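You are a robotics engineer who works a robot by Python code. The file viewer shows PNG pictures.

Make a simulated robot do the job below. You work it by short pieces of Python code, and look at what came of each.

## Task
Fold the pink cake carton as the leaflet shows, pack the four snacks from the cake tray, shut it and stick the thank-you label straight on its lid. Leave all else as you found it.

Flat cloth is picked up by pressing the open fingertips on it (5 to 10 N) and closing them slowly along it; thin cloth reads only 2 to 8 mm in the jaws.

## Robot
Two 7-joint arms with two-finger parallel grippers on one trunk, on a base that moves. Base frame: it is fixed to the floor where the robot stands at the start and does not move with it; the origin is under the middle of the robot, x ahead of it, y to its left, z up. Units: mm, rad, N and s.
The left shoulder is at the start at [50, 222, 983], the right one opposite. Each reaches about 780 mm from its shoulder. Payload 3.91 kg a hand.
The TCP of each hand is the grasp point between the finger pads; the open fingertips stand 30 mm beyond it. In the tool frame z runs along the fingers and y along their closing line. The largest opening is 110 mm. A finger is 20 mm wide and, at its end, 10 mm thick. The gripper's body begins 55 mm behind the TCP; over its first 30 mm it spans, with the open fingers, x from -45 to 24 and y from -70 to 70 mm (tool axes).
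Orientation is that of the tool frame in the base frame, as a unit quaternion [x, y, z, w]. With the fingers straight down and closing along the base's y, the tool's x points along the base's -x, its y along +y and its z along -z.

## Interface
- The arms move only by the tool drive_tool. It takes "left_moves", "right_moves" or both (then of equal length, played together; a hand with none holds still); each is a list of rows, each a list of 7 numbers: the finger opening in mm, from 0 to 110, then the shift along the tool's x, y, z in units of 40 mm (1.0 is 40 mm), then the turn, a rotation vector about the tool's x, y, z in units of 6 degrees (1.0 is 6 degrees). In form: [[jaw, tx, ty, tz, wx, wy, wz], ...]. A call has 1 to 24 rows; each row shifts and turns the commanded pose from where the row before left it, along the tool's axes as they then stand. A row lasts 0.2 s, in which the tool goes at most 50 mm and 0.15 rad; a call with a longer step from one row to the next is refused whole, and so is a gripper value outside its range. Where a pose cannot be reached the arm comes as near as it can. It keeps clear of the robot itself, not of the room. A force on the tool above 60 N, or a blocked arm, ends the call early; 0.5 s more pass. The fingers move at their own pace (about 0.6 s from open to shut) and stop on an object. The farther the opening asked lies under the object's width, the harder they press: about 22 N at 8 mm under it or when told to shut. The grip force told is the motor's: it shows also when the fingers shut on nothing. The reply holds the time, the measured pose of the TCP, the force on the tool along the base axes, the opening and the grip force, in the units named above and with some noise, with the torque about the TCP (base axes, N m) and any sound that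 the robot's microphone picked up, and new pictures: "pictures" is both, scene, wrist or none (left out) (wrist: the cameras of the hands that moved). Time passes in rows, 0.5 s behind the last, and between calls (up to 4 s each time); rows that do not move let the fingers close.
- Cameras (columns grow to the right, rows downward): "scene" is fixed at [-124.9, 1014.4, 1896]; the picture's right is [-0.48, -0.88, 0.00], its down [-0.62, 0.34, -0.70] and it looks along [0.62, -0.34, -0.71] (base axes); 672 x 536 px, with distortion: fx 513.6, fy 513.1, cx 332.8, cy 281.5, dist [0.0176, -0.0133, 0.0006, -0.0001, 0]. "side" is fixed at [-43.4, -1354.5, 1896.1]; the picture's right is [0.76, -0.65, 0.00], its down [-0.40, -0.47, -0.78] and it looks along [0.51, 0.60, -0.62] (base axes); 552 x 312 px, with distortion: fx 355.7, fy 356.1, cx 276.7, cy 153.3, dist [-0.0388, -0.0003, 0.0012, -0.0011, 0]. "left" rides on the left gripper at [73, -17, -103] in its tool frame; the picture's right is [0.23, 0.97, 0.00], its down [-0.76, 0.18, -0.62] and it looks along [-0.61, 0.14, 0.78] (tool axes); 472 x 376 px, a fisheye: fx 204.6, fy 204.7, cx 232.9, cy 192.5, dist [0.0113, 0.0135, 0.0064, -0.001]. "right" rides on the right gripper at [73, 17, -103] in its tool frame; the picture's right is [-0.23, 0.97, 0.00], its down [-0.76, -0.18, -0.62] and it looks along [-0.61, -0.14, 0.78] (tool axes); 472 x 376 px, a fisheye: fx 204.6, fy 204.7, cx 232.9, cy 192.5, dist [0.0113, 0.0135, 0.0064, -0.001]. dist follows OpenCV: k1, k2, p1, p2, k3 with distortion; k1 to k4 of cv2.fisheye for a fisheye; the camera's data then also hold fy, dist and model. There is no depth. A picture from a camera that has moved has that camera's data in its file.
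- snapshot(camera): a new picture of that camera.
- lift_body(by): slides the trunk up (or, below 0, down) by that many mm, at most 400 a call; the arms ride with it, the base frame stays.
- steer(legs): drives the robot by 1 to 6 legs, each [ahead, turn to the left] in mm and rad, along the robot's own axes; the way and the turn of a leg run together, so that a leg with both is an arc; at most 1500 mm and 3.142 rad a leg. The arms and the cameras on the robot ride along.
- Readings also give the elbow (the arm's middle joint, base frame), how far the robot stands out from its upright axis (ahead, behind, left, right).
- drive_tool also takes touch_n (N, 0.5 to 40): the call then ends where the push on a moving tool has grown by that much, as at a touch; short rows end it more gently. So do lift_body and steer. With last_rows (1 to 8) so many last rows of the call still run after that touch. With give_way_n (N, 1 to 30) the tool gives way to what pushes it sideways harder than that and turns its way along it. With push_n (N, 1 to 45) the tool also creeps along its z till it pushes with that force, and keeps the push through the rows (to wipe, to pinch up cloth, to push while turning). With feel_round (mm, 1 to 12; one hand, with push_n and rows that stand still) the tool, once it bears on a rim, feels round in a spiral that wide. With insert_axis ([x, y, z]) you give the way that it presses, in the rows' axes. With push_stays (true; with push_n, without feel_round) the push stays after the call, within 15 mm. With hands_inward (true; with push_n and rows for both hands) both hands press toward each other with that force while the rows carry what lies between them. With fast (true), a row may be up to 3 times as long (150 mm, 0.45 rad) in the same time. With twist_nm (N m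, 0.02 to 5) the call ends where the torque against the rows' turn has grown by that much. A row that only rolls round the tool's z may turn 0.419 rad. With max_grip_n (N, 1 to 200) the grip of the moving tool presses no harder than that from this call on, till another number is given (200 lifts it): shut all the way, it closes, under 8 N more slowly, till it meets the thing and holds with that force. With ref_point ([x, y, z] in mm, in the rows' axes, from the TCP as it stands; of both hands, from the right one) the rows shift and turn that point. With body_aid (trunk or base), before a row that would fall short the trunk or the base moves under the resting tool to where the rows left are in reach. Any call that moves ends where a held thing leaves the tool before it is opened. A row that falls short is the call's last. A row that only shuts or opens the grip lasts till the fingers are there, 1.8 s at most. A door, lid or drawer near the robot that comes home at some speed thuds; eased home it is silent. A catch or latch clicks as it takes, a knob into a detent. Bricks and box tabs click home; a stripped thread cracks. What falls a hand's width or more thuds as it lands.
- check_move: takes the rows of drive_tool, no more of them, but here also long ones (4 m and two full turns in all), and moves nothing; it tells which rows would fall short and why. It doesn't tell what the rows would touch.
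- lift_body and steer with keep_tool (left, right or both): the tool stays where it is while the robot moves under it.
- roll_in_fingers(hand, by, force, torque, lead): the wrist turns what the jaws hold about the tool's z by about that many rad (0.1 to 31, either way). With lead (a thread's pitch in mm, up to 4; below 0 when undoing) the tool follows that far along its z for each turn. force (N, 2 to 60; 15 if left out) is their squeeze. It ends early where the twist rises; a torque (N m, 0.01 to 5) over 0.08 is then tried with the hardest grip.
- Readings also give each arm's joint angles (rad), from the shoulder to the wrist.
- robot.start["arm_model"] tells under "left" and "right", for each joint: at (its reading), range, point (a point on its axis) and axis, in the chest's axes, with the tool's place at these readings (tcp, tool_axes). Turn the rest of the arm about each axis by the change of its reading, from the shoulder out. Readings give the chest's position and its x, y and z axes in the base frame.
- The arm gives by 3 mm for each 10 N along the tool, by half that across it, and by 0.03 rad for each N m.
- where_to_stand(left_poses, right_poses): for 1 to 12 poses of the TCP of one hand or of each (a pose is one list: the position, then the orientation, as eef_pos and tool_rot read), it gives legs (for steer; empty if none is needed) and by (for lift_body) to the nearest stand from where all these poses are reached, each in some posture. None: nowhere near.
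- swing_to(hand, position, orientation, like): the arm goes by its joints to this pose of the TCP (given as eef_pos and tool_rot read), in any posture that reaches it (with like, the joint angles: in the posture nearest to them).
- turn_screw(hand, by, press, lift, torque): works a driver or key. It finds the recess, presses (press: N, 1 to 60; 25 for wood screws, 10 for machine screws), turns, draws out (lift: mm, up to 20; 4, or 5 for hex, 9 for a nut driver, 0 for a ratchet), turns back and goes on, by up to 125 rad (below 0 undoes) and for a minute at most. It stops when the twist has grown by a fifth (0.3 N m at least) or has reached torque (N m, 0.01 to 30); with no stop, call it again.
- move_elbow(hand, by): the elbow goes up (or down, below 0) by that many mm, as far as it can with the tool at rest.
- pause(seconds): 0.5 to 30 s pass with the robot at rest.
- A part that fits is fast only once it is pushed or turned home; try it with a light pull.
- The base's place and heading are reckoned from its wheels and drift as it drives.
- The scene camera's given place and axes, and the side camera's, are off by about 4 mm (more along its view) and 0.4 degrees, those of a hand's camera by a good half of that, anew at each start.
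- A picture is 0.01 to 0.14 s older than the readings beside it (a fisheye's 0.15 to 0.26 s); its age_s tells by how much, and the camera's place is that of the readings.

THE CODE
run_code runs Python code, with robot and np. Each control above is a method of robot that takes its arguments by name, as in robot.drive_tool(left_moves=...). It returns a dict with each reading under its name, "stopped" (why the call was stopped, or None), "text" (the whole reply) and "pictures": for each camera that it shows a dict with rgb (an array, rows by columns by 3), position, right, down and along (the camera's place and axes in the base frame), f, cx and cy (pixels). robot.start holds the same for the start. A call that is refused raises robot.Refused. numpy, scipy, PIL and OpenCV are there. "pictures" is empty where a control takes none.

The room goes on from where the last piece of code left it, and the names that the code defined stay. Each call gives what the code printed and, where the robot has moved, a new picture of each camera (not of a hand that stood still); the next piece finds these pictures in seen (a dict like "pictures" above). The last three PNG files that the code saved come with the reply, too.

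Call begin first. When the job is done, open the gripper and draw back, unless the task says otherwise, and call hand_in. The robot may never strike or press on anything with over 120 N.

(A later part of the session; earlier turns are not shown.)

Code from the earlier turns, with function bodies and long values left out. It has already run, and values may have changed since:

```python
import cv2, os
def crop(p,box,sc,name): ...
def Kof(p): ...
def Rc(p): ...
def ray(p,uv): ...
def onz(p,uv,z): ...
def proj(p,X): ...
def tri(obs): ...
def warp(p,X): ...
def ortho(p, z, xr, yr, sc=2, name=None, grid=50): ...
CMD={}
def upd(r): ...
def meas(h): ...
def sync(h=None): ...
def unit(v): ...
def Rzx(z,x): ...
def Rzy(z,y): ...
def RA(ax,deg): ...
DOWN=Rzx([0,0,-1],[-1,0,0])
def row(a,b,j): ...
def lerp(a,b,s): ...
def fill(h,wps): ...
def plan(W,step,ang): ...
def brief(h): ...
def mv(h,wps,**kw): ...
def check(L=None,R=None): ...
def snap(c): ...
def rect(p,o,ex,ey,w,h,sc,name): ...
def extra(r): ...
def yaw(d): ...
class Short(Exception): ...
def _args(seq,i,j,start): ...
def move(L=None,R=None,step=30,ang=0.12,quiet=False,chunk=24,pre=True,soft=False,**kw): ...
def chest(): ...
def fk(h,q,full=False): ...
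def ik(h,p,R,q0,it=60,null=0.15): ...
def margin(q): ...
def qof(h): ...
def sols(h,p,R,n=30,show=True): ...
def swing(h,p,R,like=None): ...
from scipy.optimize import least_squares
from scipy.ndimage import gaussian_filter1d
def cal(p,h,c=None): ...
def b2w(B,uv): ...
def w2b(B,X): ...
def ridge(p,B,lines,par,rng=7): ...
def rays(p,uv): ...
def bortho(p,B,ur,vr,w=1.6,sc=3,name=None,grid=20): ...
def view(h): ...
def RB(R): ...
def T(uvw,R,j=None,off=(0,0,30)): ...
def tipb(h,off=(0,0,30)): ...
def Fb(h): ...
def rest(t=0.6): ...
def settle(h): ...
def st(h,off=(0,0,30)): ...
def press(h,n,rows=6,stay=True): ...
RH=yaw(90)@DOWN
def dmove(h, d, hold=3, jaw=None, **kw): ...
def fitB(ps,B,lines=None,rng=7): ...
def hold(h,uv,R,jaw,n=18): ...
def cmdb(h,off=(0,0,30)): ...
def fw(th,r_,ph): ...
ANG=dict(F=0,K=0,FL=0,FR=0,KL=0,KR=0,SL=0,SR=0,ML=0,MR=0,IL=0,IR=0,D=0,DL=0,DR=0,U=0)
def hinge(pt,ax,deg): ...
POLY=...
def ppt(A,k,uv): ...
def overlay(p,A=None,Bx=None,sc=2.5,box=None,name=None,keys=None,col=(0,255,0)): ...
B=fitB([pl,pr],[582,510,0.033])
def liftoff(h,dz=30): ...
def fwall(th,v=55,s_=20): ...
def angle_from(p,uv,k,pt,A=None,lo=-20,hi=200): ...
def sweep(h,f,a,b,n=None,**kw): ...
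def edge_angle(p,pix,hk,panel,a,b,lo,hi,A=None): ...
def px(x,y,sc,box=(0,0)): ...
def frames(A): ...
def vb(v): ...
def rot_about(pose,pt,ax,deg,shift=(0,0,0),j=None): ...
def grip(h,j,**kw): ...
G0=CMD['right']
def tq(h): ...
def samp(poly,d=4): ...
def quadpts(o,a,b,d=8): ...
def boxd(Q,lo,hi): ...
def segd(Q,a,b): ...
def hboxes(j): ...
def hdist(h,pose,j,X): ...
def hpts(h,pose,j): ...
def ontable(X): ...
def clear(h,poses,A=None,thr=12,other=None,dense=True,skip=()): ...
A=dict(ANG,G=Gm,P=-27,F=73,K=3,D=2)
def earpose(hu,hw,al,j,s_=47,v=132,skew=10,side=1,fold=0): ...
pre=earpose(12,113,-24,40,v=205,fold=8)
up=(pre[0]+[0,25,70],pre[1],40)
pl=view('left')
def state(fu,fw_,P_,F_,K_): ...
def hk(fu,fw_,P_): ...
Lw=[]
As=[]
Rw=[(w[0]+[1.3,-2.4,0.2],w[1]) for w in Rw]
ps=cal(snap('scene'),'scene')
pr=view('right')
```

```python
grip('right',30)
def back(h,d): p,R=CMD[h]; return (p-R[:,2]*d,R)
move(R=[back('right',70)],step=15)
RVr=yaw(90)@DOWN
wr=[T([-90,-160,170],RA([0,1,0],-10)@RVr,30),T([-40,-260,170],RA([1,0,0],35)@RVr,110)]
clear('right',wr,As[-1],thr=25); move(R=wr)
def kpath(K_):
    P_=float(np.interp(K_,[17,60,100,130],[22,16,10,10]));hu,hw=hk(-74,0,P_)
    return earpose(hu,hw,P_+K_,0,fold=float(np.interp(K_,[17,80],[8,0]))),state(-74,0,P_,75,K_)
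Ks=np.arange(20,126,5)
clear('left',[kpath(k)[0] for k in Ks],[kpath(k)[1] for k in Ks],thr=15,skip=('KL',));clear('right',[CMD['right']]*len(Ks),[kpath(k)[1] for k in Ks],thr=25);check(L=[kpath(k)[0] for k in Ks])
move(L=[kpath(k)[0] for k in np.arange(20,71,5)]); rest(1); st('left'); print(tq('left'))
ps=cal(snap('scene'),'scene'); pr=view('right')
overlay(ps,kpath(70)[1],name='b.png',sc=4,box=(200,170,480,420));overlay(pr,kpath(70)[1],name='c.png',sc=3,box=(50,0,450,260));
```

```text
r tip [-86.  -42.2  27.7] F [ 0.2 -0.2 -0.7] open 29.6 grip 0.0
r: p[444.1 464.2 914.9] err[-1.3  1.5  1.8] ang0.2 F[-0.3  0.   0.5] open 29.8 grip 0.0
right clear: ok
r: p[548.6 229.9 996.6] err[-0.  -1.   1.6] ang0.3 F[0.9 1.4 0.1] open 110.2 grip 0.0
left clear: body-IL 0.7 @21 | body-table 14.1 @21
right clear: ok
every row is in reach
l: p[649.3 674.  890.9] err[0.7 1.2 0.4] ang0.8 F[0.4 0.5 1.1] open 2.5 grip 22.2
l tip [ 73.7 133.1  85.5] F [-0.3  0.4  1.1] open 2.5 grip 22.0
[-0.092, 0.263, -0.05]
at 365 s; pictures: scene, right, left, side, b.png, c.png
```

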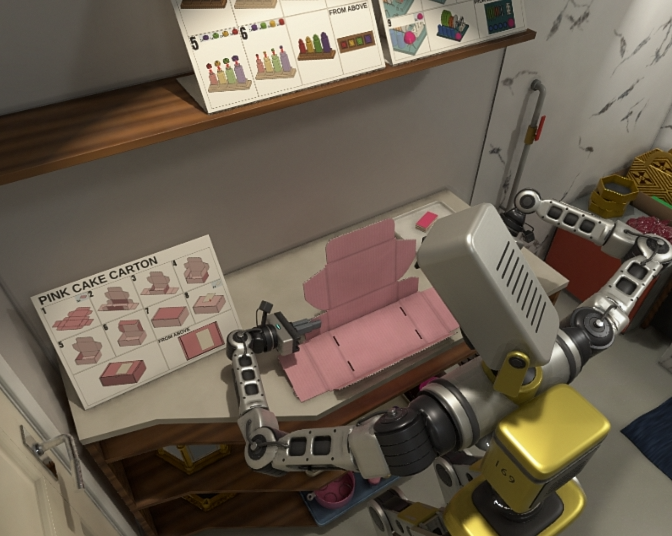

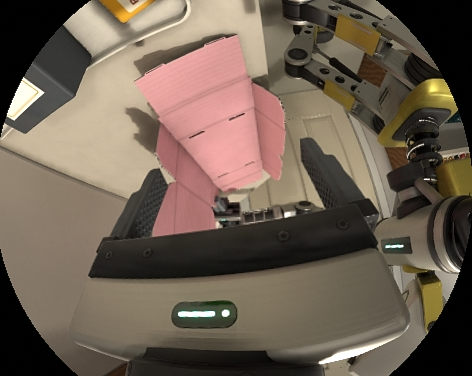

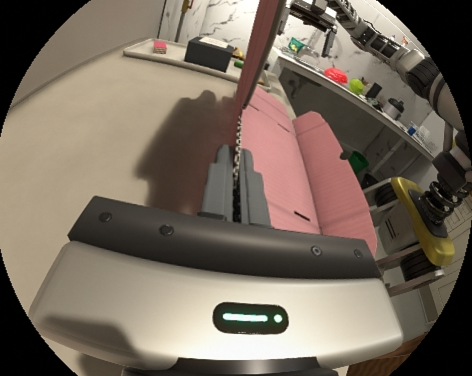

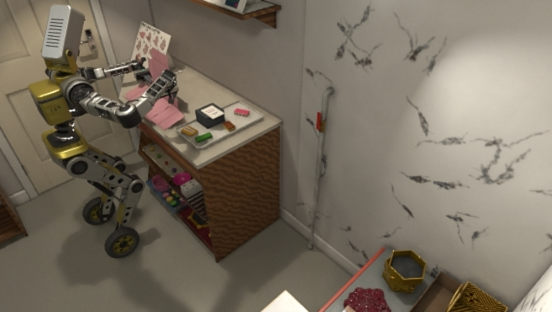

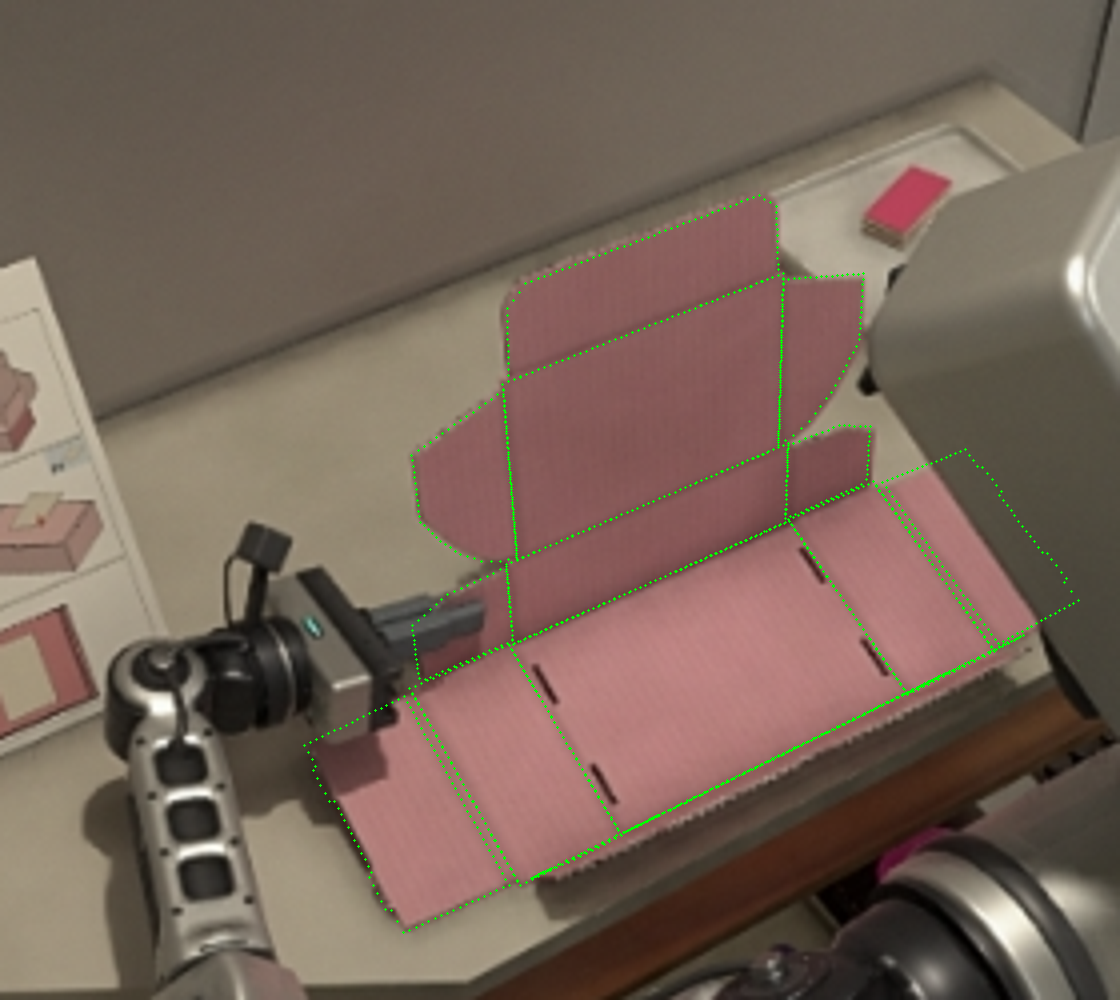

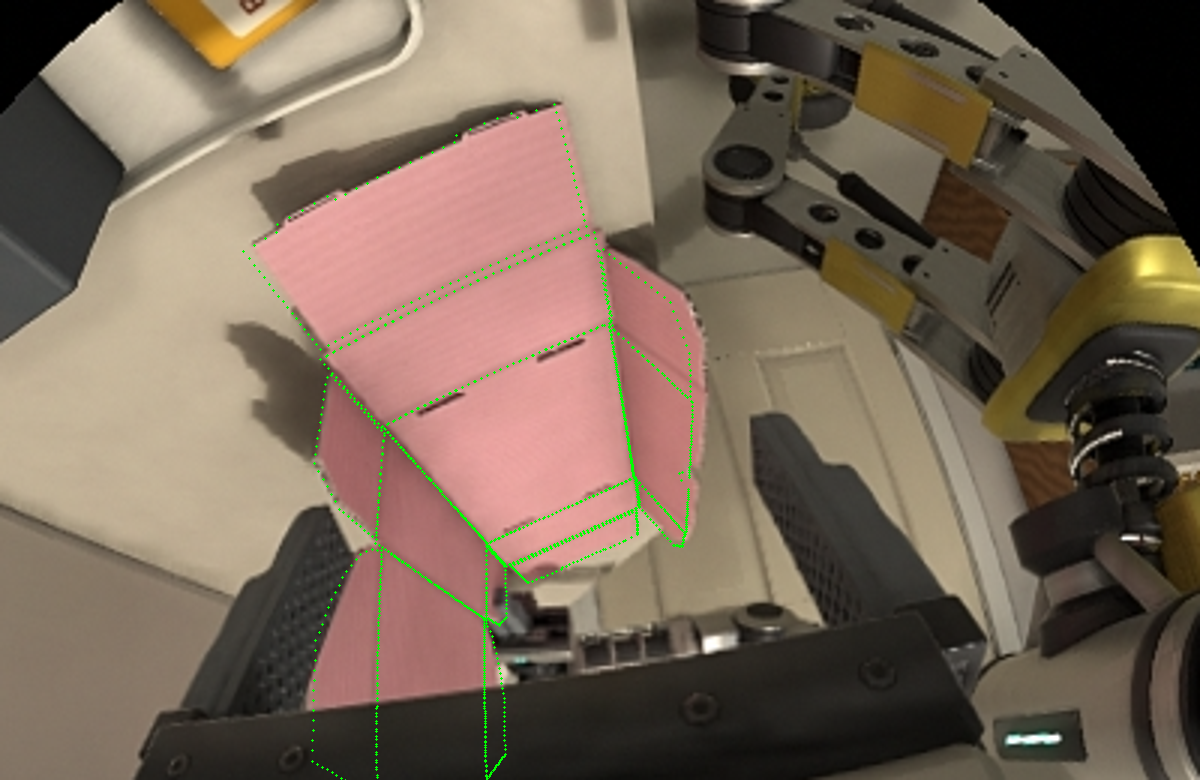

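```python
move(L=[kpath(k)[0] for k in list(np.arange(75,121,5))+[123]]); rest(1.5); st('left'); print(tq('left'))
ps=cal(snap('scene'),'scene'); pr=view('right')
overlay(pr,kpath(123)[1],name='a.png',sc=3,box=(50,0,450,260));
ws=[]
for s_ in np.linspace(0,1,9)[1:]:
    P_=10*(1-s_**1.5);K_=123-35*s_;hu,hw=hk(-74,0,P_);ws.append(earpose(hu,hw+1.0*s_,P_+K_,0))
clear('left',ws,thr=15,skip=tuple(POLY))
move(L=ws); rest(1); st('left'); print(tq('left'))
grip('left',30); rest(2)
ANG.update(F=68,K=88)
pr=view('right');pl=view('left')
overlay(pr,name='b.png',sc=3,box=(50,0,450,260));overlay(pl,name='c.png',sc=3,box=(50,0,450,260));
```

```text
l: p[609.9 672.3 865. ] err[-1.7  0.6 -0.3] ang0.3 F[0.5 0.3 0.7] open 2.5 grip 21.9
l tip [ 38.  132.7  60.5] F [-0.3  0.9  0.8] open 2.5 grip 22.2
[-0.145, 0.154, -0.04]
left clear: ok
l: p[651.  675.3 853.4] err[-0.3  2.4 -1.2] ang0.3 F[-0.4  0.6  0.7] open 2.2 grip 21.9
l tip [ 75.2 134.3  47.7] F [0.4 0.4 0.4] open 2.2 grip 22.1
[-0.25, 0.017, 0.01]
l tip [ 75.9 133.9  47.5] F [-0.1 -0.3 -0.3] open 29.8 grip 0.0
at 377 s; pictures: scene, left, side, a.png, b.png, c.png
```

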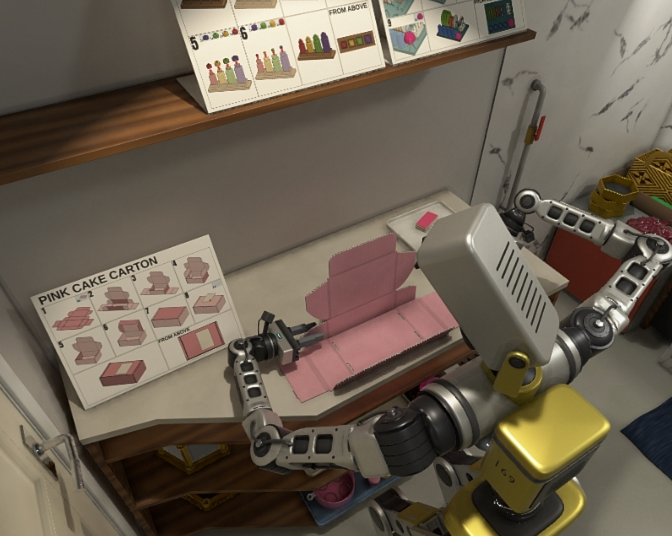

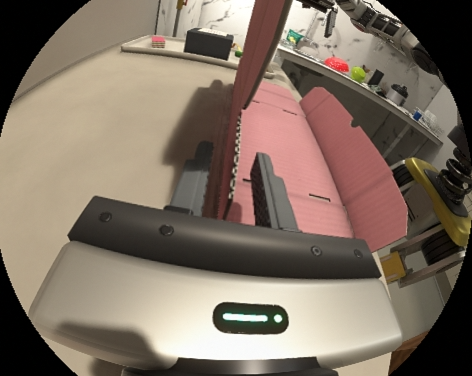

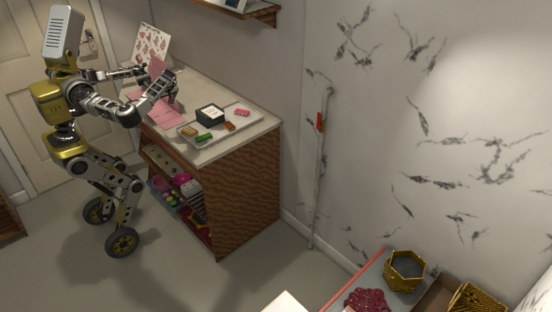

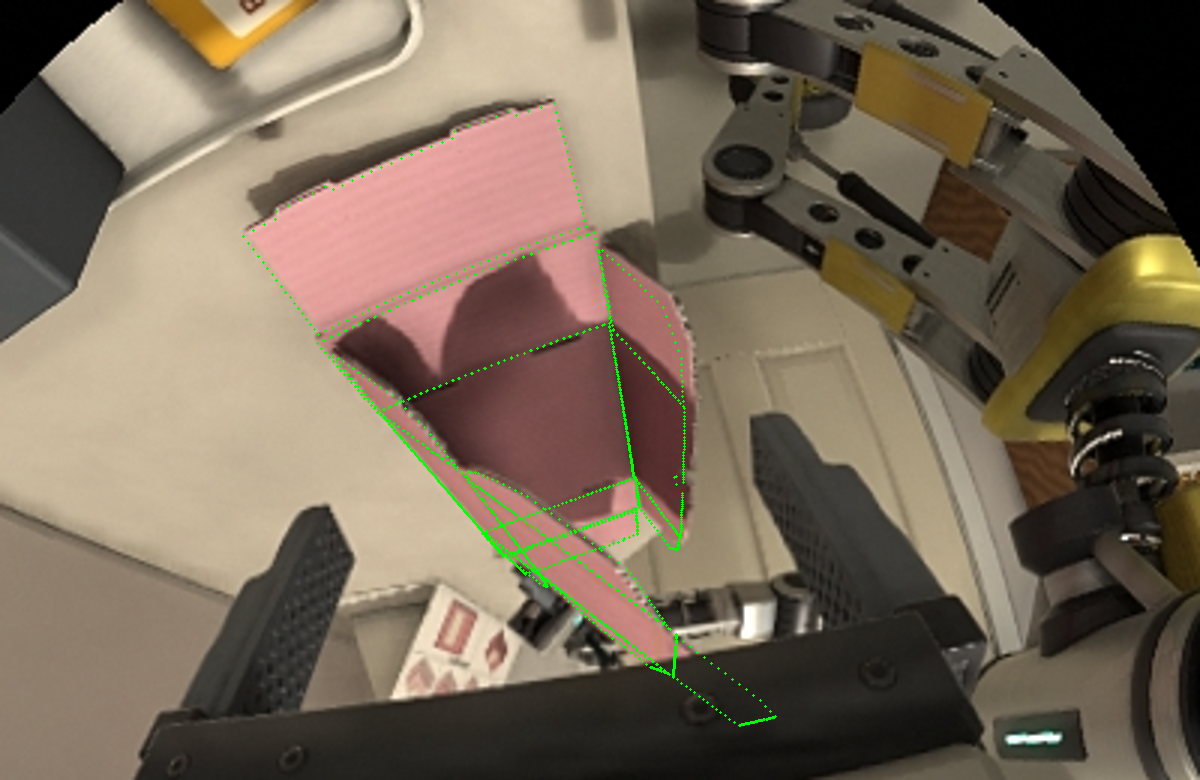

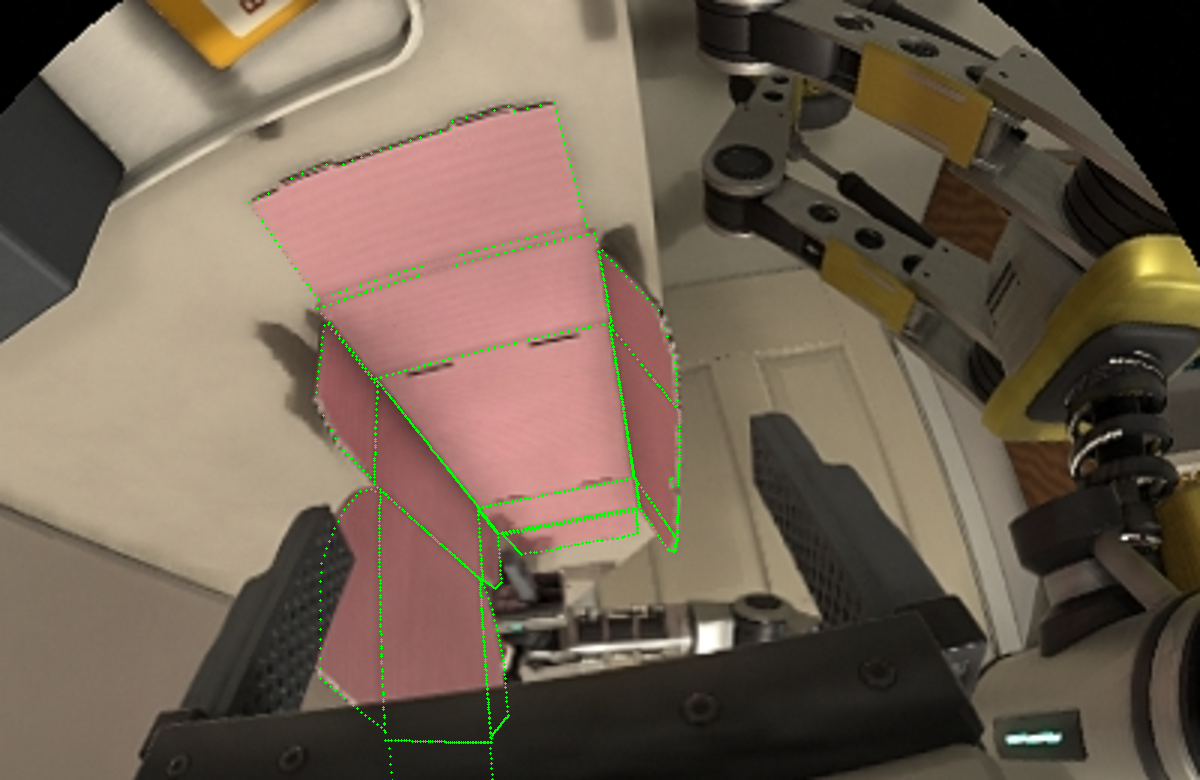

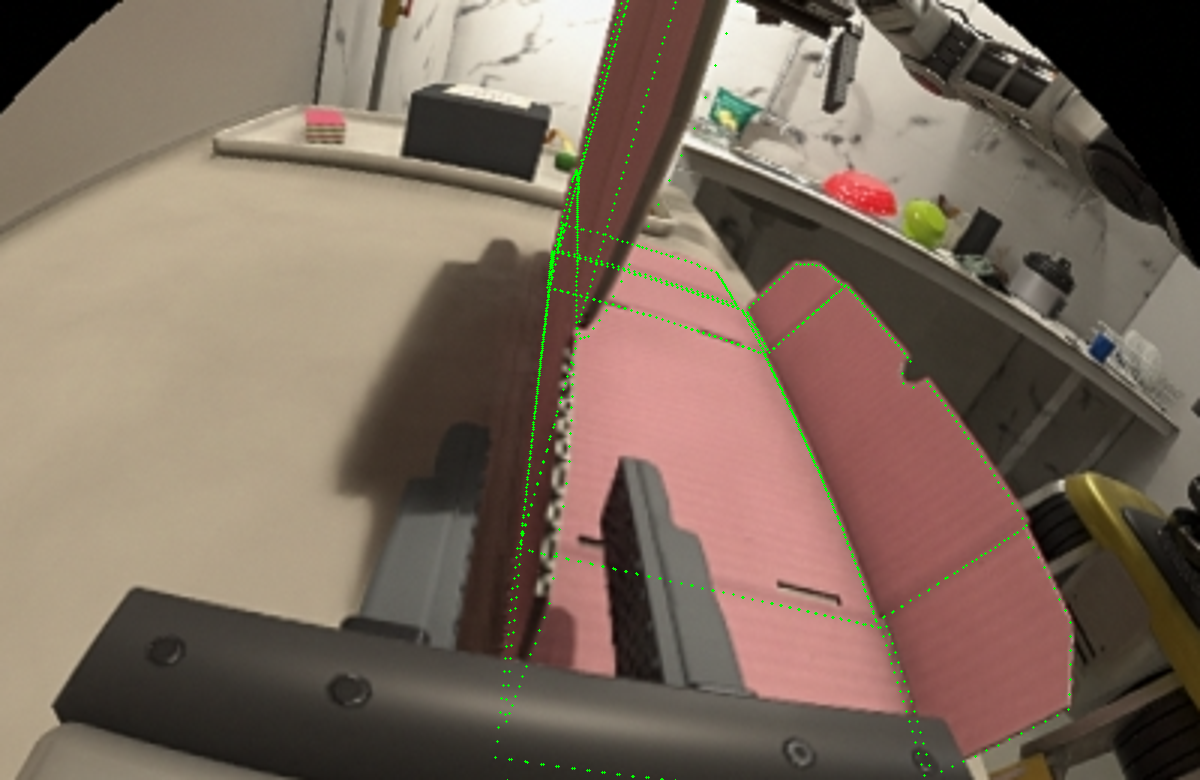

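```python
move(L=[back('left',75)],step=15)
def fear(F_,j,bk=0):
    w=earpose(-74,1,180-F_,j,s_=30,v=135,skew=40); return (w[0]-w[1][:,2]*bk,w[1],j)
wl=[(fear(68,30,75)[0]+[60,20,10],lerp(CMD['left'],fear(68,30),0.6)[1],30),fear(68,30,70)]
clear('left',wl,thr=20); check(L=wl+[fear(68,30)]+[fear(f,0) for f in (80,100,122)])
Fs=np.arange(70,124,6)
clear('left',[fear(f,0) for f in Fs],[dict(ANG,F=f) for f in Fs],thr=20,skip=('FL',))
move(L=wl); rest(); sync('left'); move(L=[fear(68,30)],step=12); grip('left',0)
move(L=[fear(f,0) for f in list(np.arange(72,121,4))+[122]]); rest(1.5); st('left'); print(tq('left'))
pr=view('right'); overlay(pr,dict(ANG,F=122),name='a.png',sc=4,box=(130,50,330,220),keys=['F','FR','FL','base'])
move(L=[fear(f,0) for f in np.arange(118,87,-5)]); grip('left',30); rest(2)
ANG['F']=88; pr=view('right'); overlay(pr,name='b.png',sc=5,box=(130,50,330,220),keys=['F','FR','FL','base','K','KR']);
```

```text
l: p[648.5 749.  867.8] err[-1.   2.3  0.2] ang0.1 F[-0.3  0.3  0.4] open 29.8 grip 0.0
left clear: ok
every row is in reach
left clear: f+-F 18.6 @8 | f--F 18.6 @8 | f+-table 18.6 @0 | f--SL 15.0 @8 | f--table 16.0 @8 | f+-SL 19.7 @8
l: p[464.2 718.6 889.1] err[-0.5  1.2  0.3] ang0.5 F[ 0.   0.  -0.4] open 29.8 grip 0.1
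l: p[481.1 664.4 847.4] err[-2.1  0.1  0.3] ang0.5 F[ 0.1 -0.7 -0.1] open 29.8 grip 0.1
l tip [-86.9 135.2  29.6] F [ 0.7 -0.1  1.8] open 2.1 grip 21.9
l: p[525.3 665.5 843.5] err[-2.4 -0.1  0.3] ang0.1 F[ 0.8 -0.3  3. ] open 2.1 grip 21.6
l tip [-60.6 134.9  26.9] F [ 0.2 -0.1  2.8] open 2.1 grip 21.8
[-0.045, -0.169, 0.0]
l: p[499.5 664.2 851.1] err[-0.4 -0.6  0.4] ang0.2 F[0.9 0.6 3.4] open 2.1 grip 22.2
l tip [-77.1 135.4  30.8] F [-0.5 -0.4  0.3] open 30.2 grip 0.1
at 394 s; pictures: scene, left, side, a.png, b.png
```

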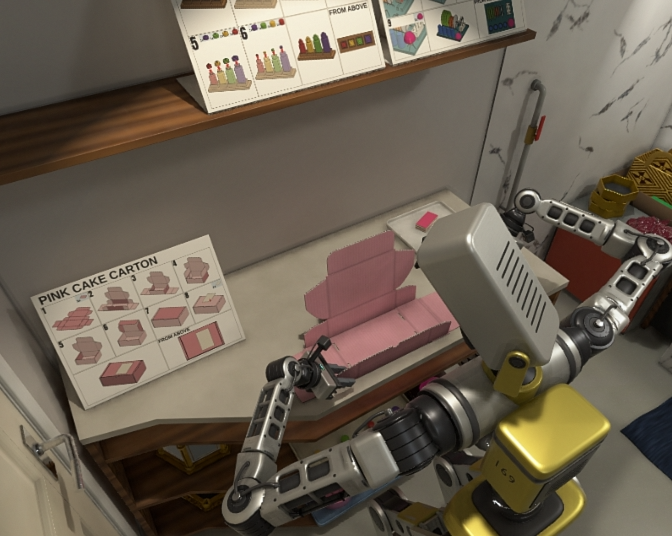

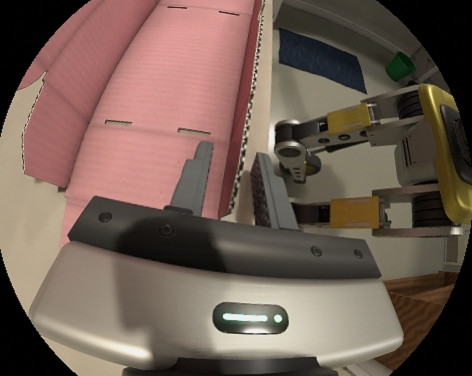

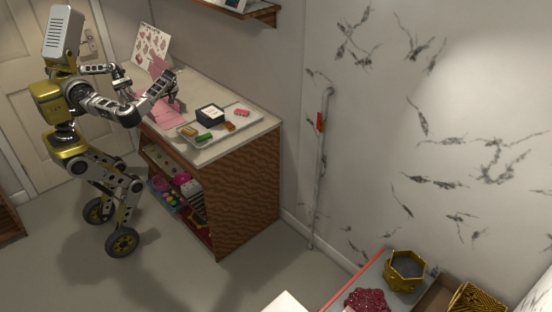

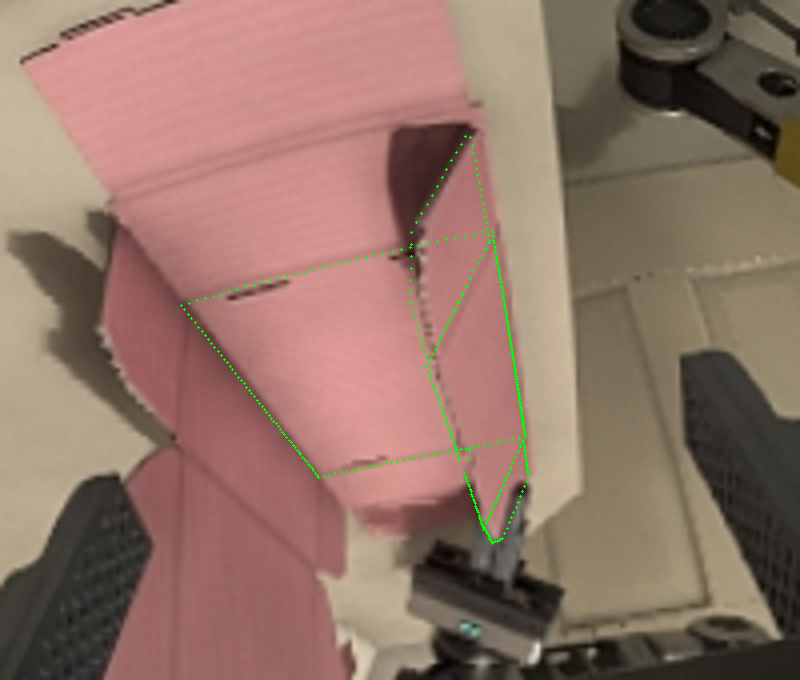

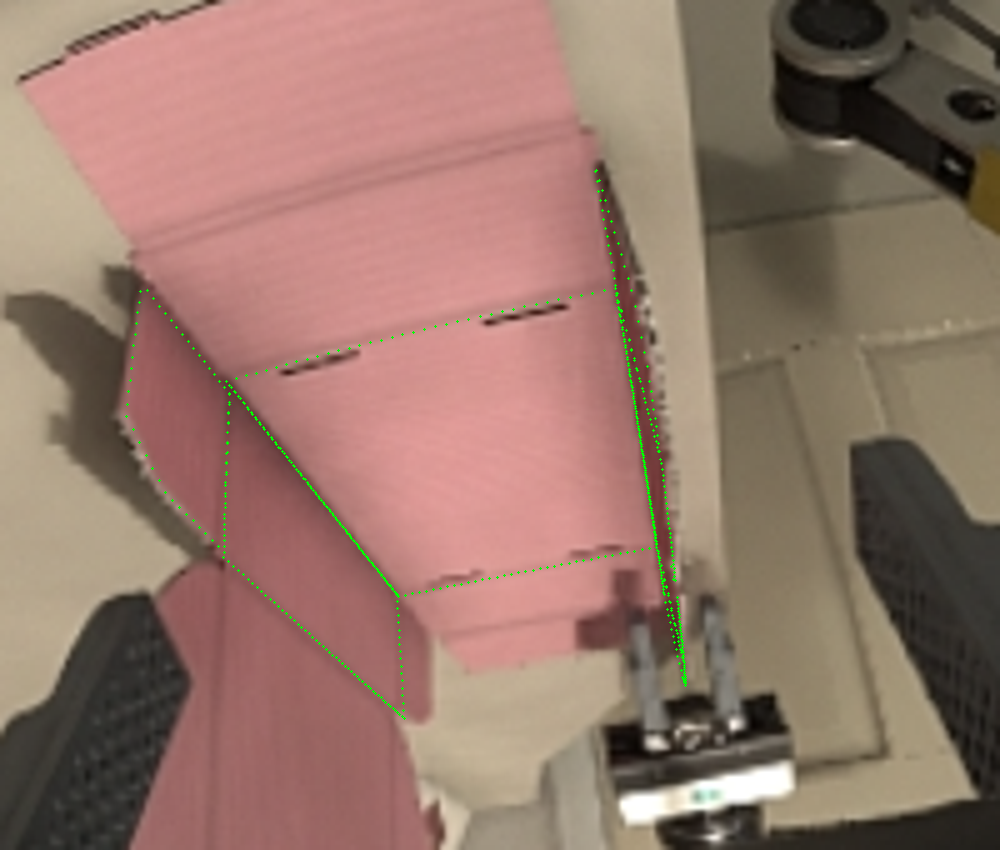

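```python
def slots(p,Bx,rng=7):
    out=[]
    for su in (1,-1):
        for sv in (1,-1):
            c=np.array([39.5*su,107*sv]);a=np.arange(-15.5-rng,15.6+rng,0.5);b=np.arange(-2-rng,2.1+rng,0.5)
            g=np.stack(np.broadcast_arrays(c[0]+a[:,None],c[1]+b[None]),-1);im=warp(p,b2w(Bx,g)).astype(float)
            pk=(im[...,0]-im[...,1])/(im[...,0]+25);ref=np.median(pk)
            if ref<0.12: continue
            m=(pk<ref*0.62).astype(np.uint8);n,lab,stt,cen=cv2.connectedComponentsWithStats(m)
            for i in range(1,n):
                x,y,w_,h_,ar=stt[i]
                if 52<h_<72 and w_<16 and x>0 and y>0 and x+w_<len(b) and y+h_<len(a):
                    out.append((c,b2w(Bx,[c[0]+a[0]+(y+(h_-1)/2)*0.5,c[1]+b[0]+cen[i][0]*0.5]),np.linalg.norm(p['position']-b2w(Bx,c))))
    return out
def fitS(ps,Bx,rng=7):
    O=[o for p in ps for o in slots(p,Bx,rng)]
    if len(O)<2: print('few slots',len(O)); return Bx
    f=least_squares(lambda b:np.concatenate([(w2b(b,X)[:2]-c)*200/d for c,X,d in O]),Bx,x_scale=[1,1,0.01],loss='soft_l1')
    print('slots',[tuple(int(np.sign(x)) for x in o[0]) for o in O],'res',abs(f.fun).max().round(2),f.x[:2],round(f.x[2],4));return f.x
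def flute(p,hk_,panel,a,b,lo,hi,A=None,d=0.5):
    A=dict(A or ANG);n=int(np.linalg.norm(np.subtract(b,a))*2);pts=np.array(a,float)+np.linspace(0,1,n)[:,None]*(np.array(b,float)-a);ts=np.arange(lo,hi,d);E=[]
    for t in ts:
        A[hk_]=t;g=warp(p,b2w(B,ppt(A,panel,pts))[None])[0].astype(float)[:,1];E.append(np.mean(abs(g-gaussian_filter1d(g,8))))
    E=gaussian_filter1d(np.array(E),1);k=E.argmax();m=(E>0.6*E[k])&(abs(ts-ts[k])<4)
    return round(float((ts[m]*E[m]).sum()/E[m].sum()),1),round(float(E[k]),1),round(float(np.median(E)),1)
move(L=[back('left',80)],step=15)
pl=view('left');pr=view('right')
B=fitS([pl,pr],B)
print('F',flute(pl,'F','F',(-146.5,20),(-146.5,105),75,105),flute(pr,'F','F',(-146.5,-20),(-146.5,-105),75,105))
print('K',flute(pl,'K','KL',(145,112),(143,150),75,105),flute(pr,'K','KR',(145,-112),(143,-150),75,105))
overlay(pl,name='a.png',sc=3.5,box=(0,0,330,230));
```

```text
l: p[495.9 726.5 902.8] err[-0.4  0.5  0.8] ang0.4 F[ 0.7 -0.1 -0.4] open 30.2 grip 0.0
slots [(1, 1), (-1, 1)] res 0.19 [578.8 506.8] 0.031
F (86.7, 24.5, 0.9) (87.4, 3.9, 0.9)
K (85.0, 25.1, 1.9) (85.0, 5.5, 1.3)
at 397 s; pictures: scene, left, side, a.png
```

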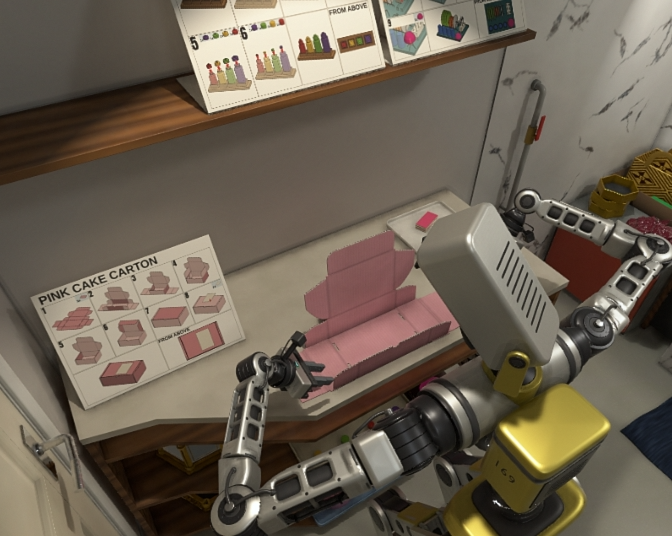

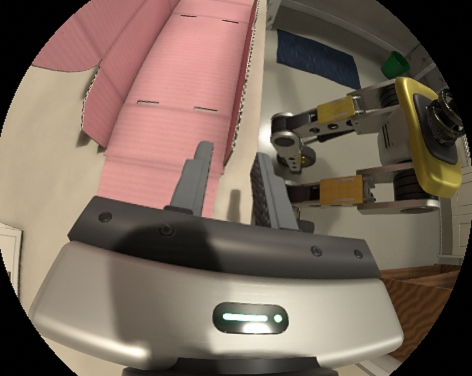

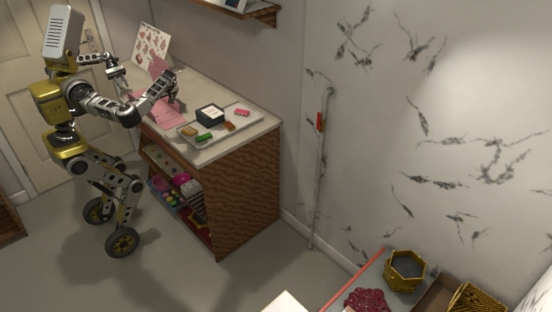

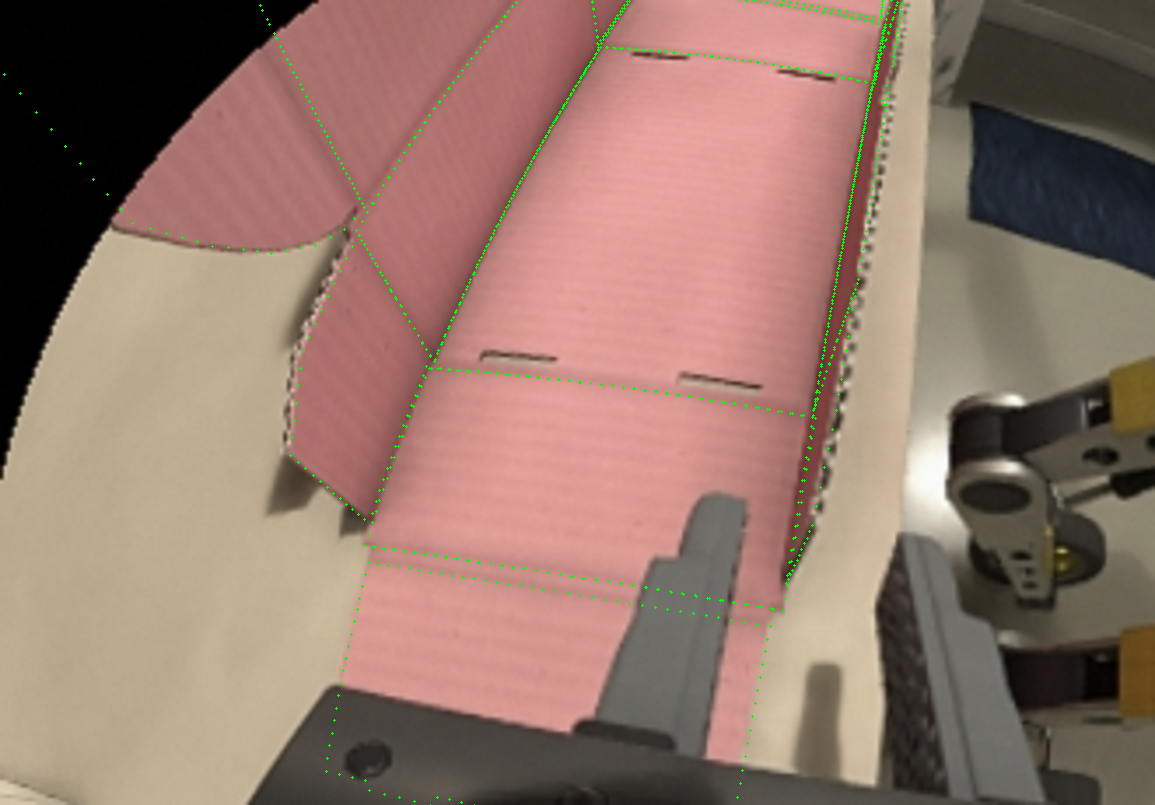

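```python
ANG.update(F=87,K=85,D=2)
def kear(P_,K_,j,bk=0):
    hu,hw=hk(-74,0,P_);w=earpose(hu,hw,P_+K_,j,s_=45,v=132,skew=16); return (w[0]-w[1][:,2]*bk,w[1],j)
wl=[kear(0,85,30,75)]
clear('left',wl+[kear(0,85,30)],thr=15)
path=[(10*min(1,(k-85)/25),k) for k in np.arange(88,128,3)]
clear('left',[kear(a,b,0) for a,b in path],[state(-74,0,a,87,b) for a,b in path],thr=15,skip=('KL',))
move(L=wl); rest(); sync('left'); move(L=[kear(0,85,30)],step=12); grip('left',0)
move(L=[kear(a,b,0) for a,b in path]); rest(1.5); print(path[-1],tq('left'))
move(L=[kear(10*(1-s_**1.5),127-39*s_,0) for s_ in np.linspace(0,1,9)[1:]]); grip('left',30)
move(L=[back('left',75),fear(87,30,85)],step=20); rest(1)
pl=view('left');pr=view('right'); B=fitS([pl,pr],B)
print('F',flute(pl,'F','F',(-146.5,20),(-146.5,105),75,105),flute(pr,'F','F',(-146.5,-20),(-146.5,-105),75,105))
print('K',flute(pl,'K','KL',(145,112),(143,150),75,105),flute(pr,'K','KR',(145,-112),(143,-150),75,105))
```

```text
left clear: f+-KL 15.0 @1 | f--KL 15.0 @1
left clear: body-IL 3.0 @13
l: p[653.5 739.8 873.9] err[ 1.5 -2.3 -1.2] ang0.4 F[-0.7  0.5  0.3] open 30.2 grip 0.1
l: p[648.4 669.9 855.9] err[-4.  -0.1  1.4] ang0.4 F[ 0.  -0.7  0.5] open 30.2 grip 0.0
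l tip [ 73.8 132.2  47.2] F [-1.1 -0.5 -0.1] open 2.5 grip 22.1
l: p[603.4 669.8 864.1] err[-3.2  1.2  0.7] ang0.4 F[ 1.1 -1.1  0.6] open 2.5 grip 21.9
(10, np.int64(127)) [0.013, 0.09, 0.06]
l: p[645.9 673.2 854.9] err[-3.7  3.3  0.3] ang0.6 F[1.4 1.4 1.4] open 2.5 grip 21.3
l tip [ 71.6 135.1  46.3] F [-0.1 -0.1  0.1] open 30.2 grip 0.1
l: p[487.5 729.2 905.6] err[-5.   1.9  0.4] ang0.4 F[-0.2 -0.5  0.2] open 30.2 grip 0.1
slots [(1, 1), (-1, 1)] res 0.27 [574.5 509.6] 0.0092
F (85.3, 24.4, 1.0) (84.5, 4.7, 0.8)
K (88.4, 24.2, 1.8) (90.7, 6.8, 1.3)
at 414 s; pictures: scene, left, side
```

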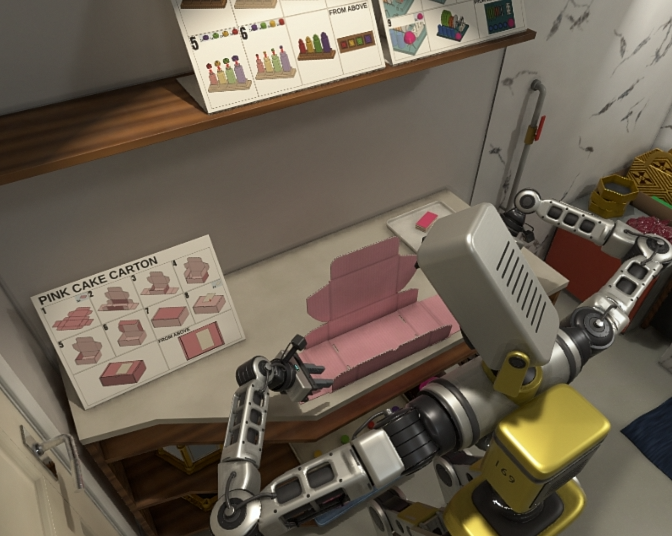

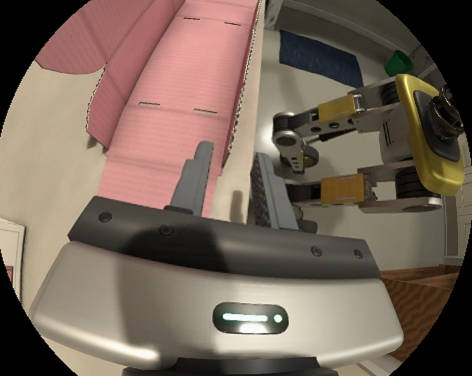

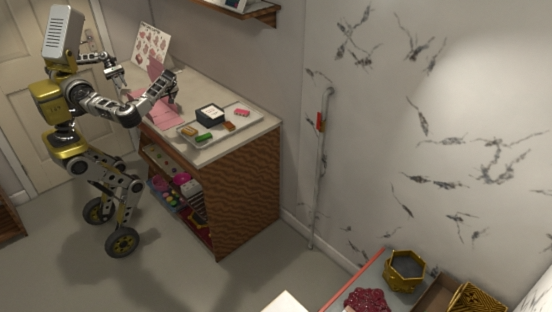

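```python
ANG.update(F=86,K=88,D=1)
wr=[T([-20,-150,140],RH,60),T([-10,-50,90],RH,60)]
clear('right',wr,thr=15,other=True); move(R=wr)
pr=view('right'); pl=view('left'); B=fitS([pl,pr],B)
def meas_walls(pl,pr):
    print('F',flute(pl,'F','F',(-146.5,20),(-146.5,105),75,105),flute(pr,'F','F',(-146.5,-20),(-146.5,-105),75,105))
    print('K',flute(pl,'K','KL',(145,112),(143,150),75,105),flute(pr,'K','KR',(145,-112),(143,-150),75,105))
meas_walls(pl,pr); overlay(pr,name='a.png',sc=3,box=(20,0,450,260));
```

```text
right clear: ok
r: p[566.9 461.5 918.9] err[ 1.9  2.  -1.5] ang0.2 F[-0.1  0.   0.9] open 59.8 grip 0.0
slots [(1, 1), (-1, 1), (1, -1), (-1, -1)] res 0.91 [573.4 510.4] 0.0004
F (85.8, 21.2, 1.1) (85.3, 39.8, 3.5)
K (88.4, 21.7, 1.5) (88.5, 33.0, 3.9)
at 418 s; pictures: scene, right, side, a.png
```

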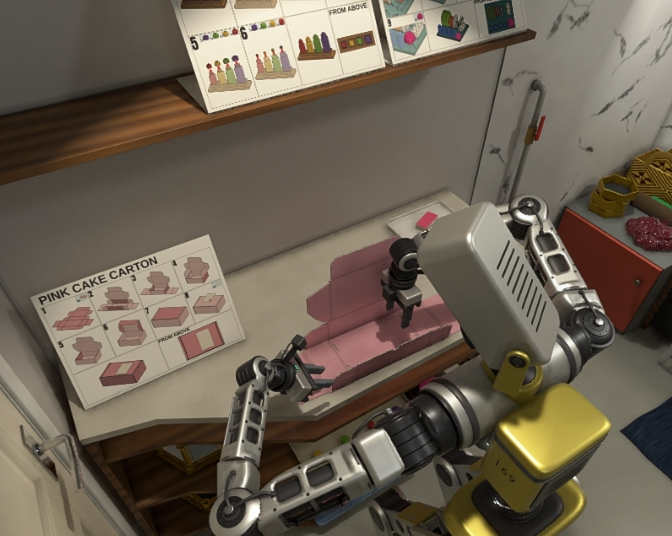

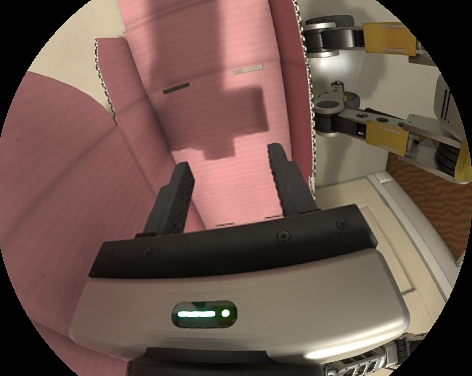

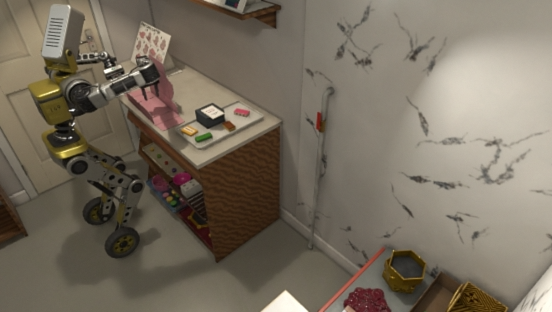

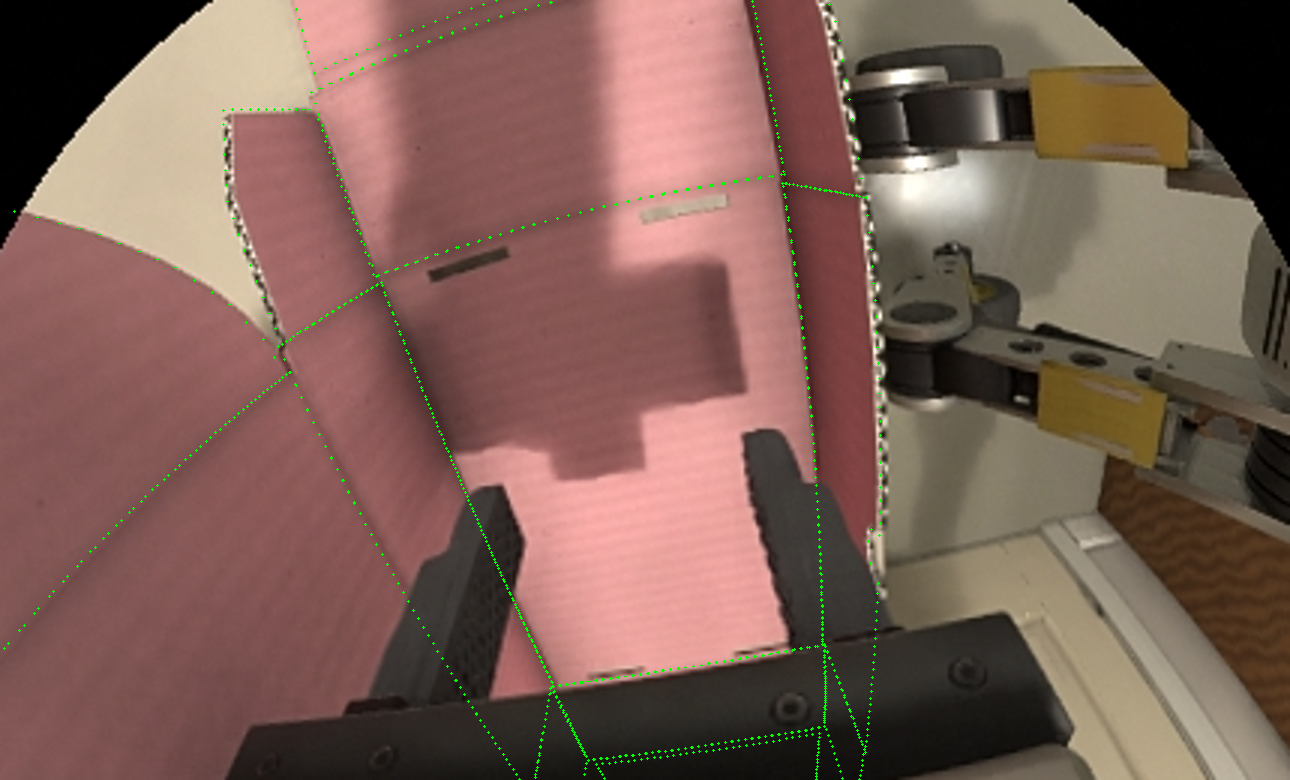

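```python
rest(20); pr=view('right'); pl=view('left'); meas_walls(pl,pr)
hold('right',(8,-40),RH,40,15)
sync('left'); move(L=[fear(85.5,30)],step=12); grip('left',0)
move(L=[fear(f,0) for f in list(np.arange(89,126,4))]); rest(1.5); st('left'); print(tq('left'))
move(L=[fear(f,0) for f in np.arange(118,87,-5)]); grip('left',30)
move(L=[back('left',85)],step=15); rest(2)
pr=view('right'); pl=view('left'); B=fitS([pl,pr],B); meas_walls(pl,pr)
```

```text
F (85.8, 20.3, 1.0) (85.3, 37.7, 3.3)
K (88.4, 20.3, 1.5) (88.5, 31.2, 3.7)
[]
r tip [  8.3 -40.3   2.2] F [-1.7 -2.7 15.6] open 40.2 grip 0.0
l: p[496.9 667.9 849.8] err[ 1.4 -0.4 -0.7] ang0.2 F[ 1.2 -1.1  0.6] open 30.2 grip 0.0
l tip [-75.4 134.6  29.6] F [-3.   1.4 -0.9] open 2.7 grip 22.1
l: p[528.  669.4 842.3] err[0.4 1.1 0.5] ang0.1 F[-0.6  4.1  0.5] open 2.7 grip 21.8
l tip [-56.5 136.1  26.2] F [-0.6  4.6  0. ] open 2.7 grip 21.9
[-0.04, -0.21, 0.06]
l: p[498.5 669.5 849.5] err[ 0.8  1.2 -1.2] ang0.1 F[ 0.2  2.  -0.1] open 2.7 grip 22.0
l tip [-74.9 135.9  30.8] F [ 0.4 -0.1  0. ] open 30.6 grip 0.0
l: p[495.6 734.8 906.4] err[-0.1  1.4  1.1] ang0.3 F[ 0.4 -0.4  0.4] open 30.6 grip 0.0
slots [(1, 1), (-1, 1), (1, -1), (-1, -1)] res 0.89 [574.4 509.7] -0.0047
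F (87.3, 24.9, 1.0) (87.0, 45.4, 2.9)
K (87.7, 21.7, 1.6) (89.2, 41.7, 14.4)
at 459 s; pictures: scene, right, left, side
```

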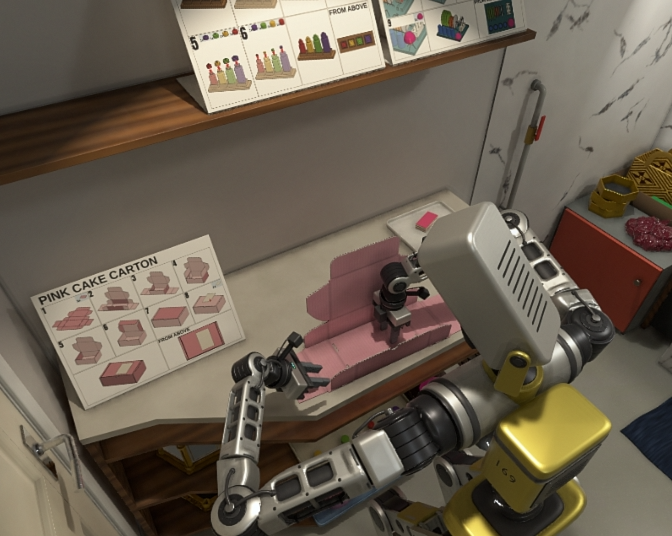

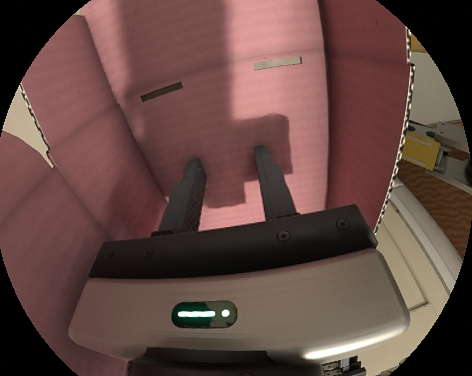

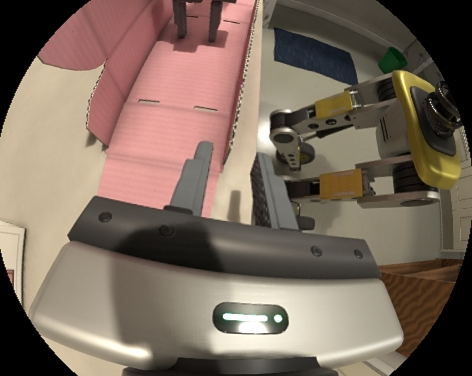

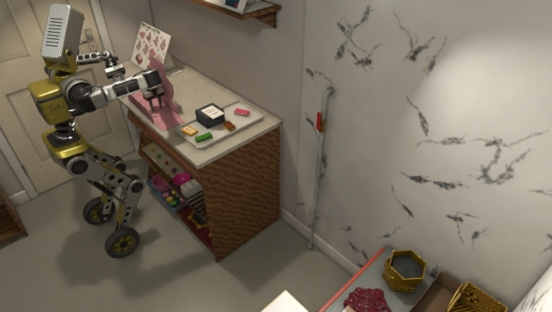

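```python
ANG.update(F=87.2,K=88.4,D=1)
TIPC=np.array([[a,b,0] for a in (-9.5,9.5) for b in (-9,9)],float)
def pushpose(A,panel,ab,Rloc,side=-1,gap=0,j=0):
    M=frames(A)[panel];n=M[:3,2]*side;c=ppt(A,panel,ab)+n*(1+gap)
    C=TIPC@Rloc.T;d=C@n;w=np.exp(-(d-d.min())/1.5);w/=w.sum();k=(C*w[:,None]).sum(0);k+=n*(d.min()-k@n)
    return T(c-k,Rloc,j)
def tooldir(az,tilt,camup=True):
    # az: heading of the fingers seen from above (deg from +u), tilt from straight down
    a=np.radians(az);t=np.radians(tilt);hz=np.array([np.cos(a),np.sin(a),0]);z=hz*np.sin(t)+np.array([0,0,-np.cos(t)]);x=hz*np.cos(t)+np.array([0,0,np.sin(t)])
    return Rzx(z,x if camup else -x)
def earpush(key,phi,gap=0,camup=True,tilt=48,rho=50):
    s_=1 if key[1]=='L' else -1;fr=key[0]=='F'
    az=np.interp(phi,[0,60],[-70,-80] if fr else [-108,-85])*s_
    A=dict(ANG);A[key]=phi
    return pushpose(A,key,((-1 if fr else 1)*(74+24),s_*(110+rho)),tooldir(az,tilt,camup),gap=gap),A
for key in ('FL','KL'):
    ph=np.arange(0,125,8);W=[earpush(key,x) for x in ph]
    clear('left',[w[0] for w in W],[w[1] for w in W],thr=15,other=True)
w0=earpush('FL',0,8)[0];up0=(w0[0]+[-10,30,70],w0[1],0)
clear('left',[up0,w0],thr=15); check(L=[up0,w0]+[earpush('FL',x)[0] for x in (0,40,80,124)])
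```

```text
left clear: f+-FL 1.2 @15 | f--FL 0.7 @0 | f--SL 10.0 @1 | f+-table 10.9 @0 | f--table 10.9 @0 | f+-SL 10.2 @2 | f+-base 11.7 @15 | f--base 11.7 @15
left clear: f+-KL 0.7 @0 | f--KL 1.0 @14 | f+-SL 10.1 @2 | f+-table 11.1 @2 | f--table 11.1 @2 | f--SL 10.1 @2 | cam-DL 7.0 @10 | f+-base 10.8 @15 | f--base 10.7 @15 | body-DL 6.2 @15
left clear: f--FL 8.3 @1 | f+-table 10.5 @1 | f--table 10.5 @1
every row is in reach
at 459 s; pictures: scene, side
```

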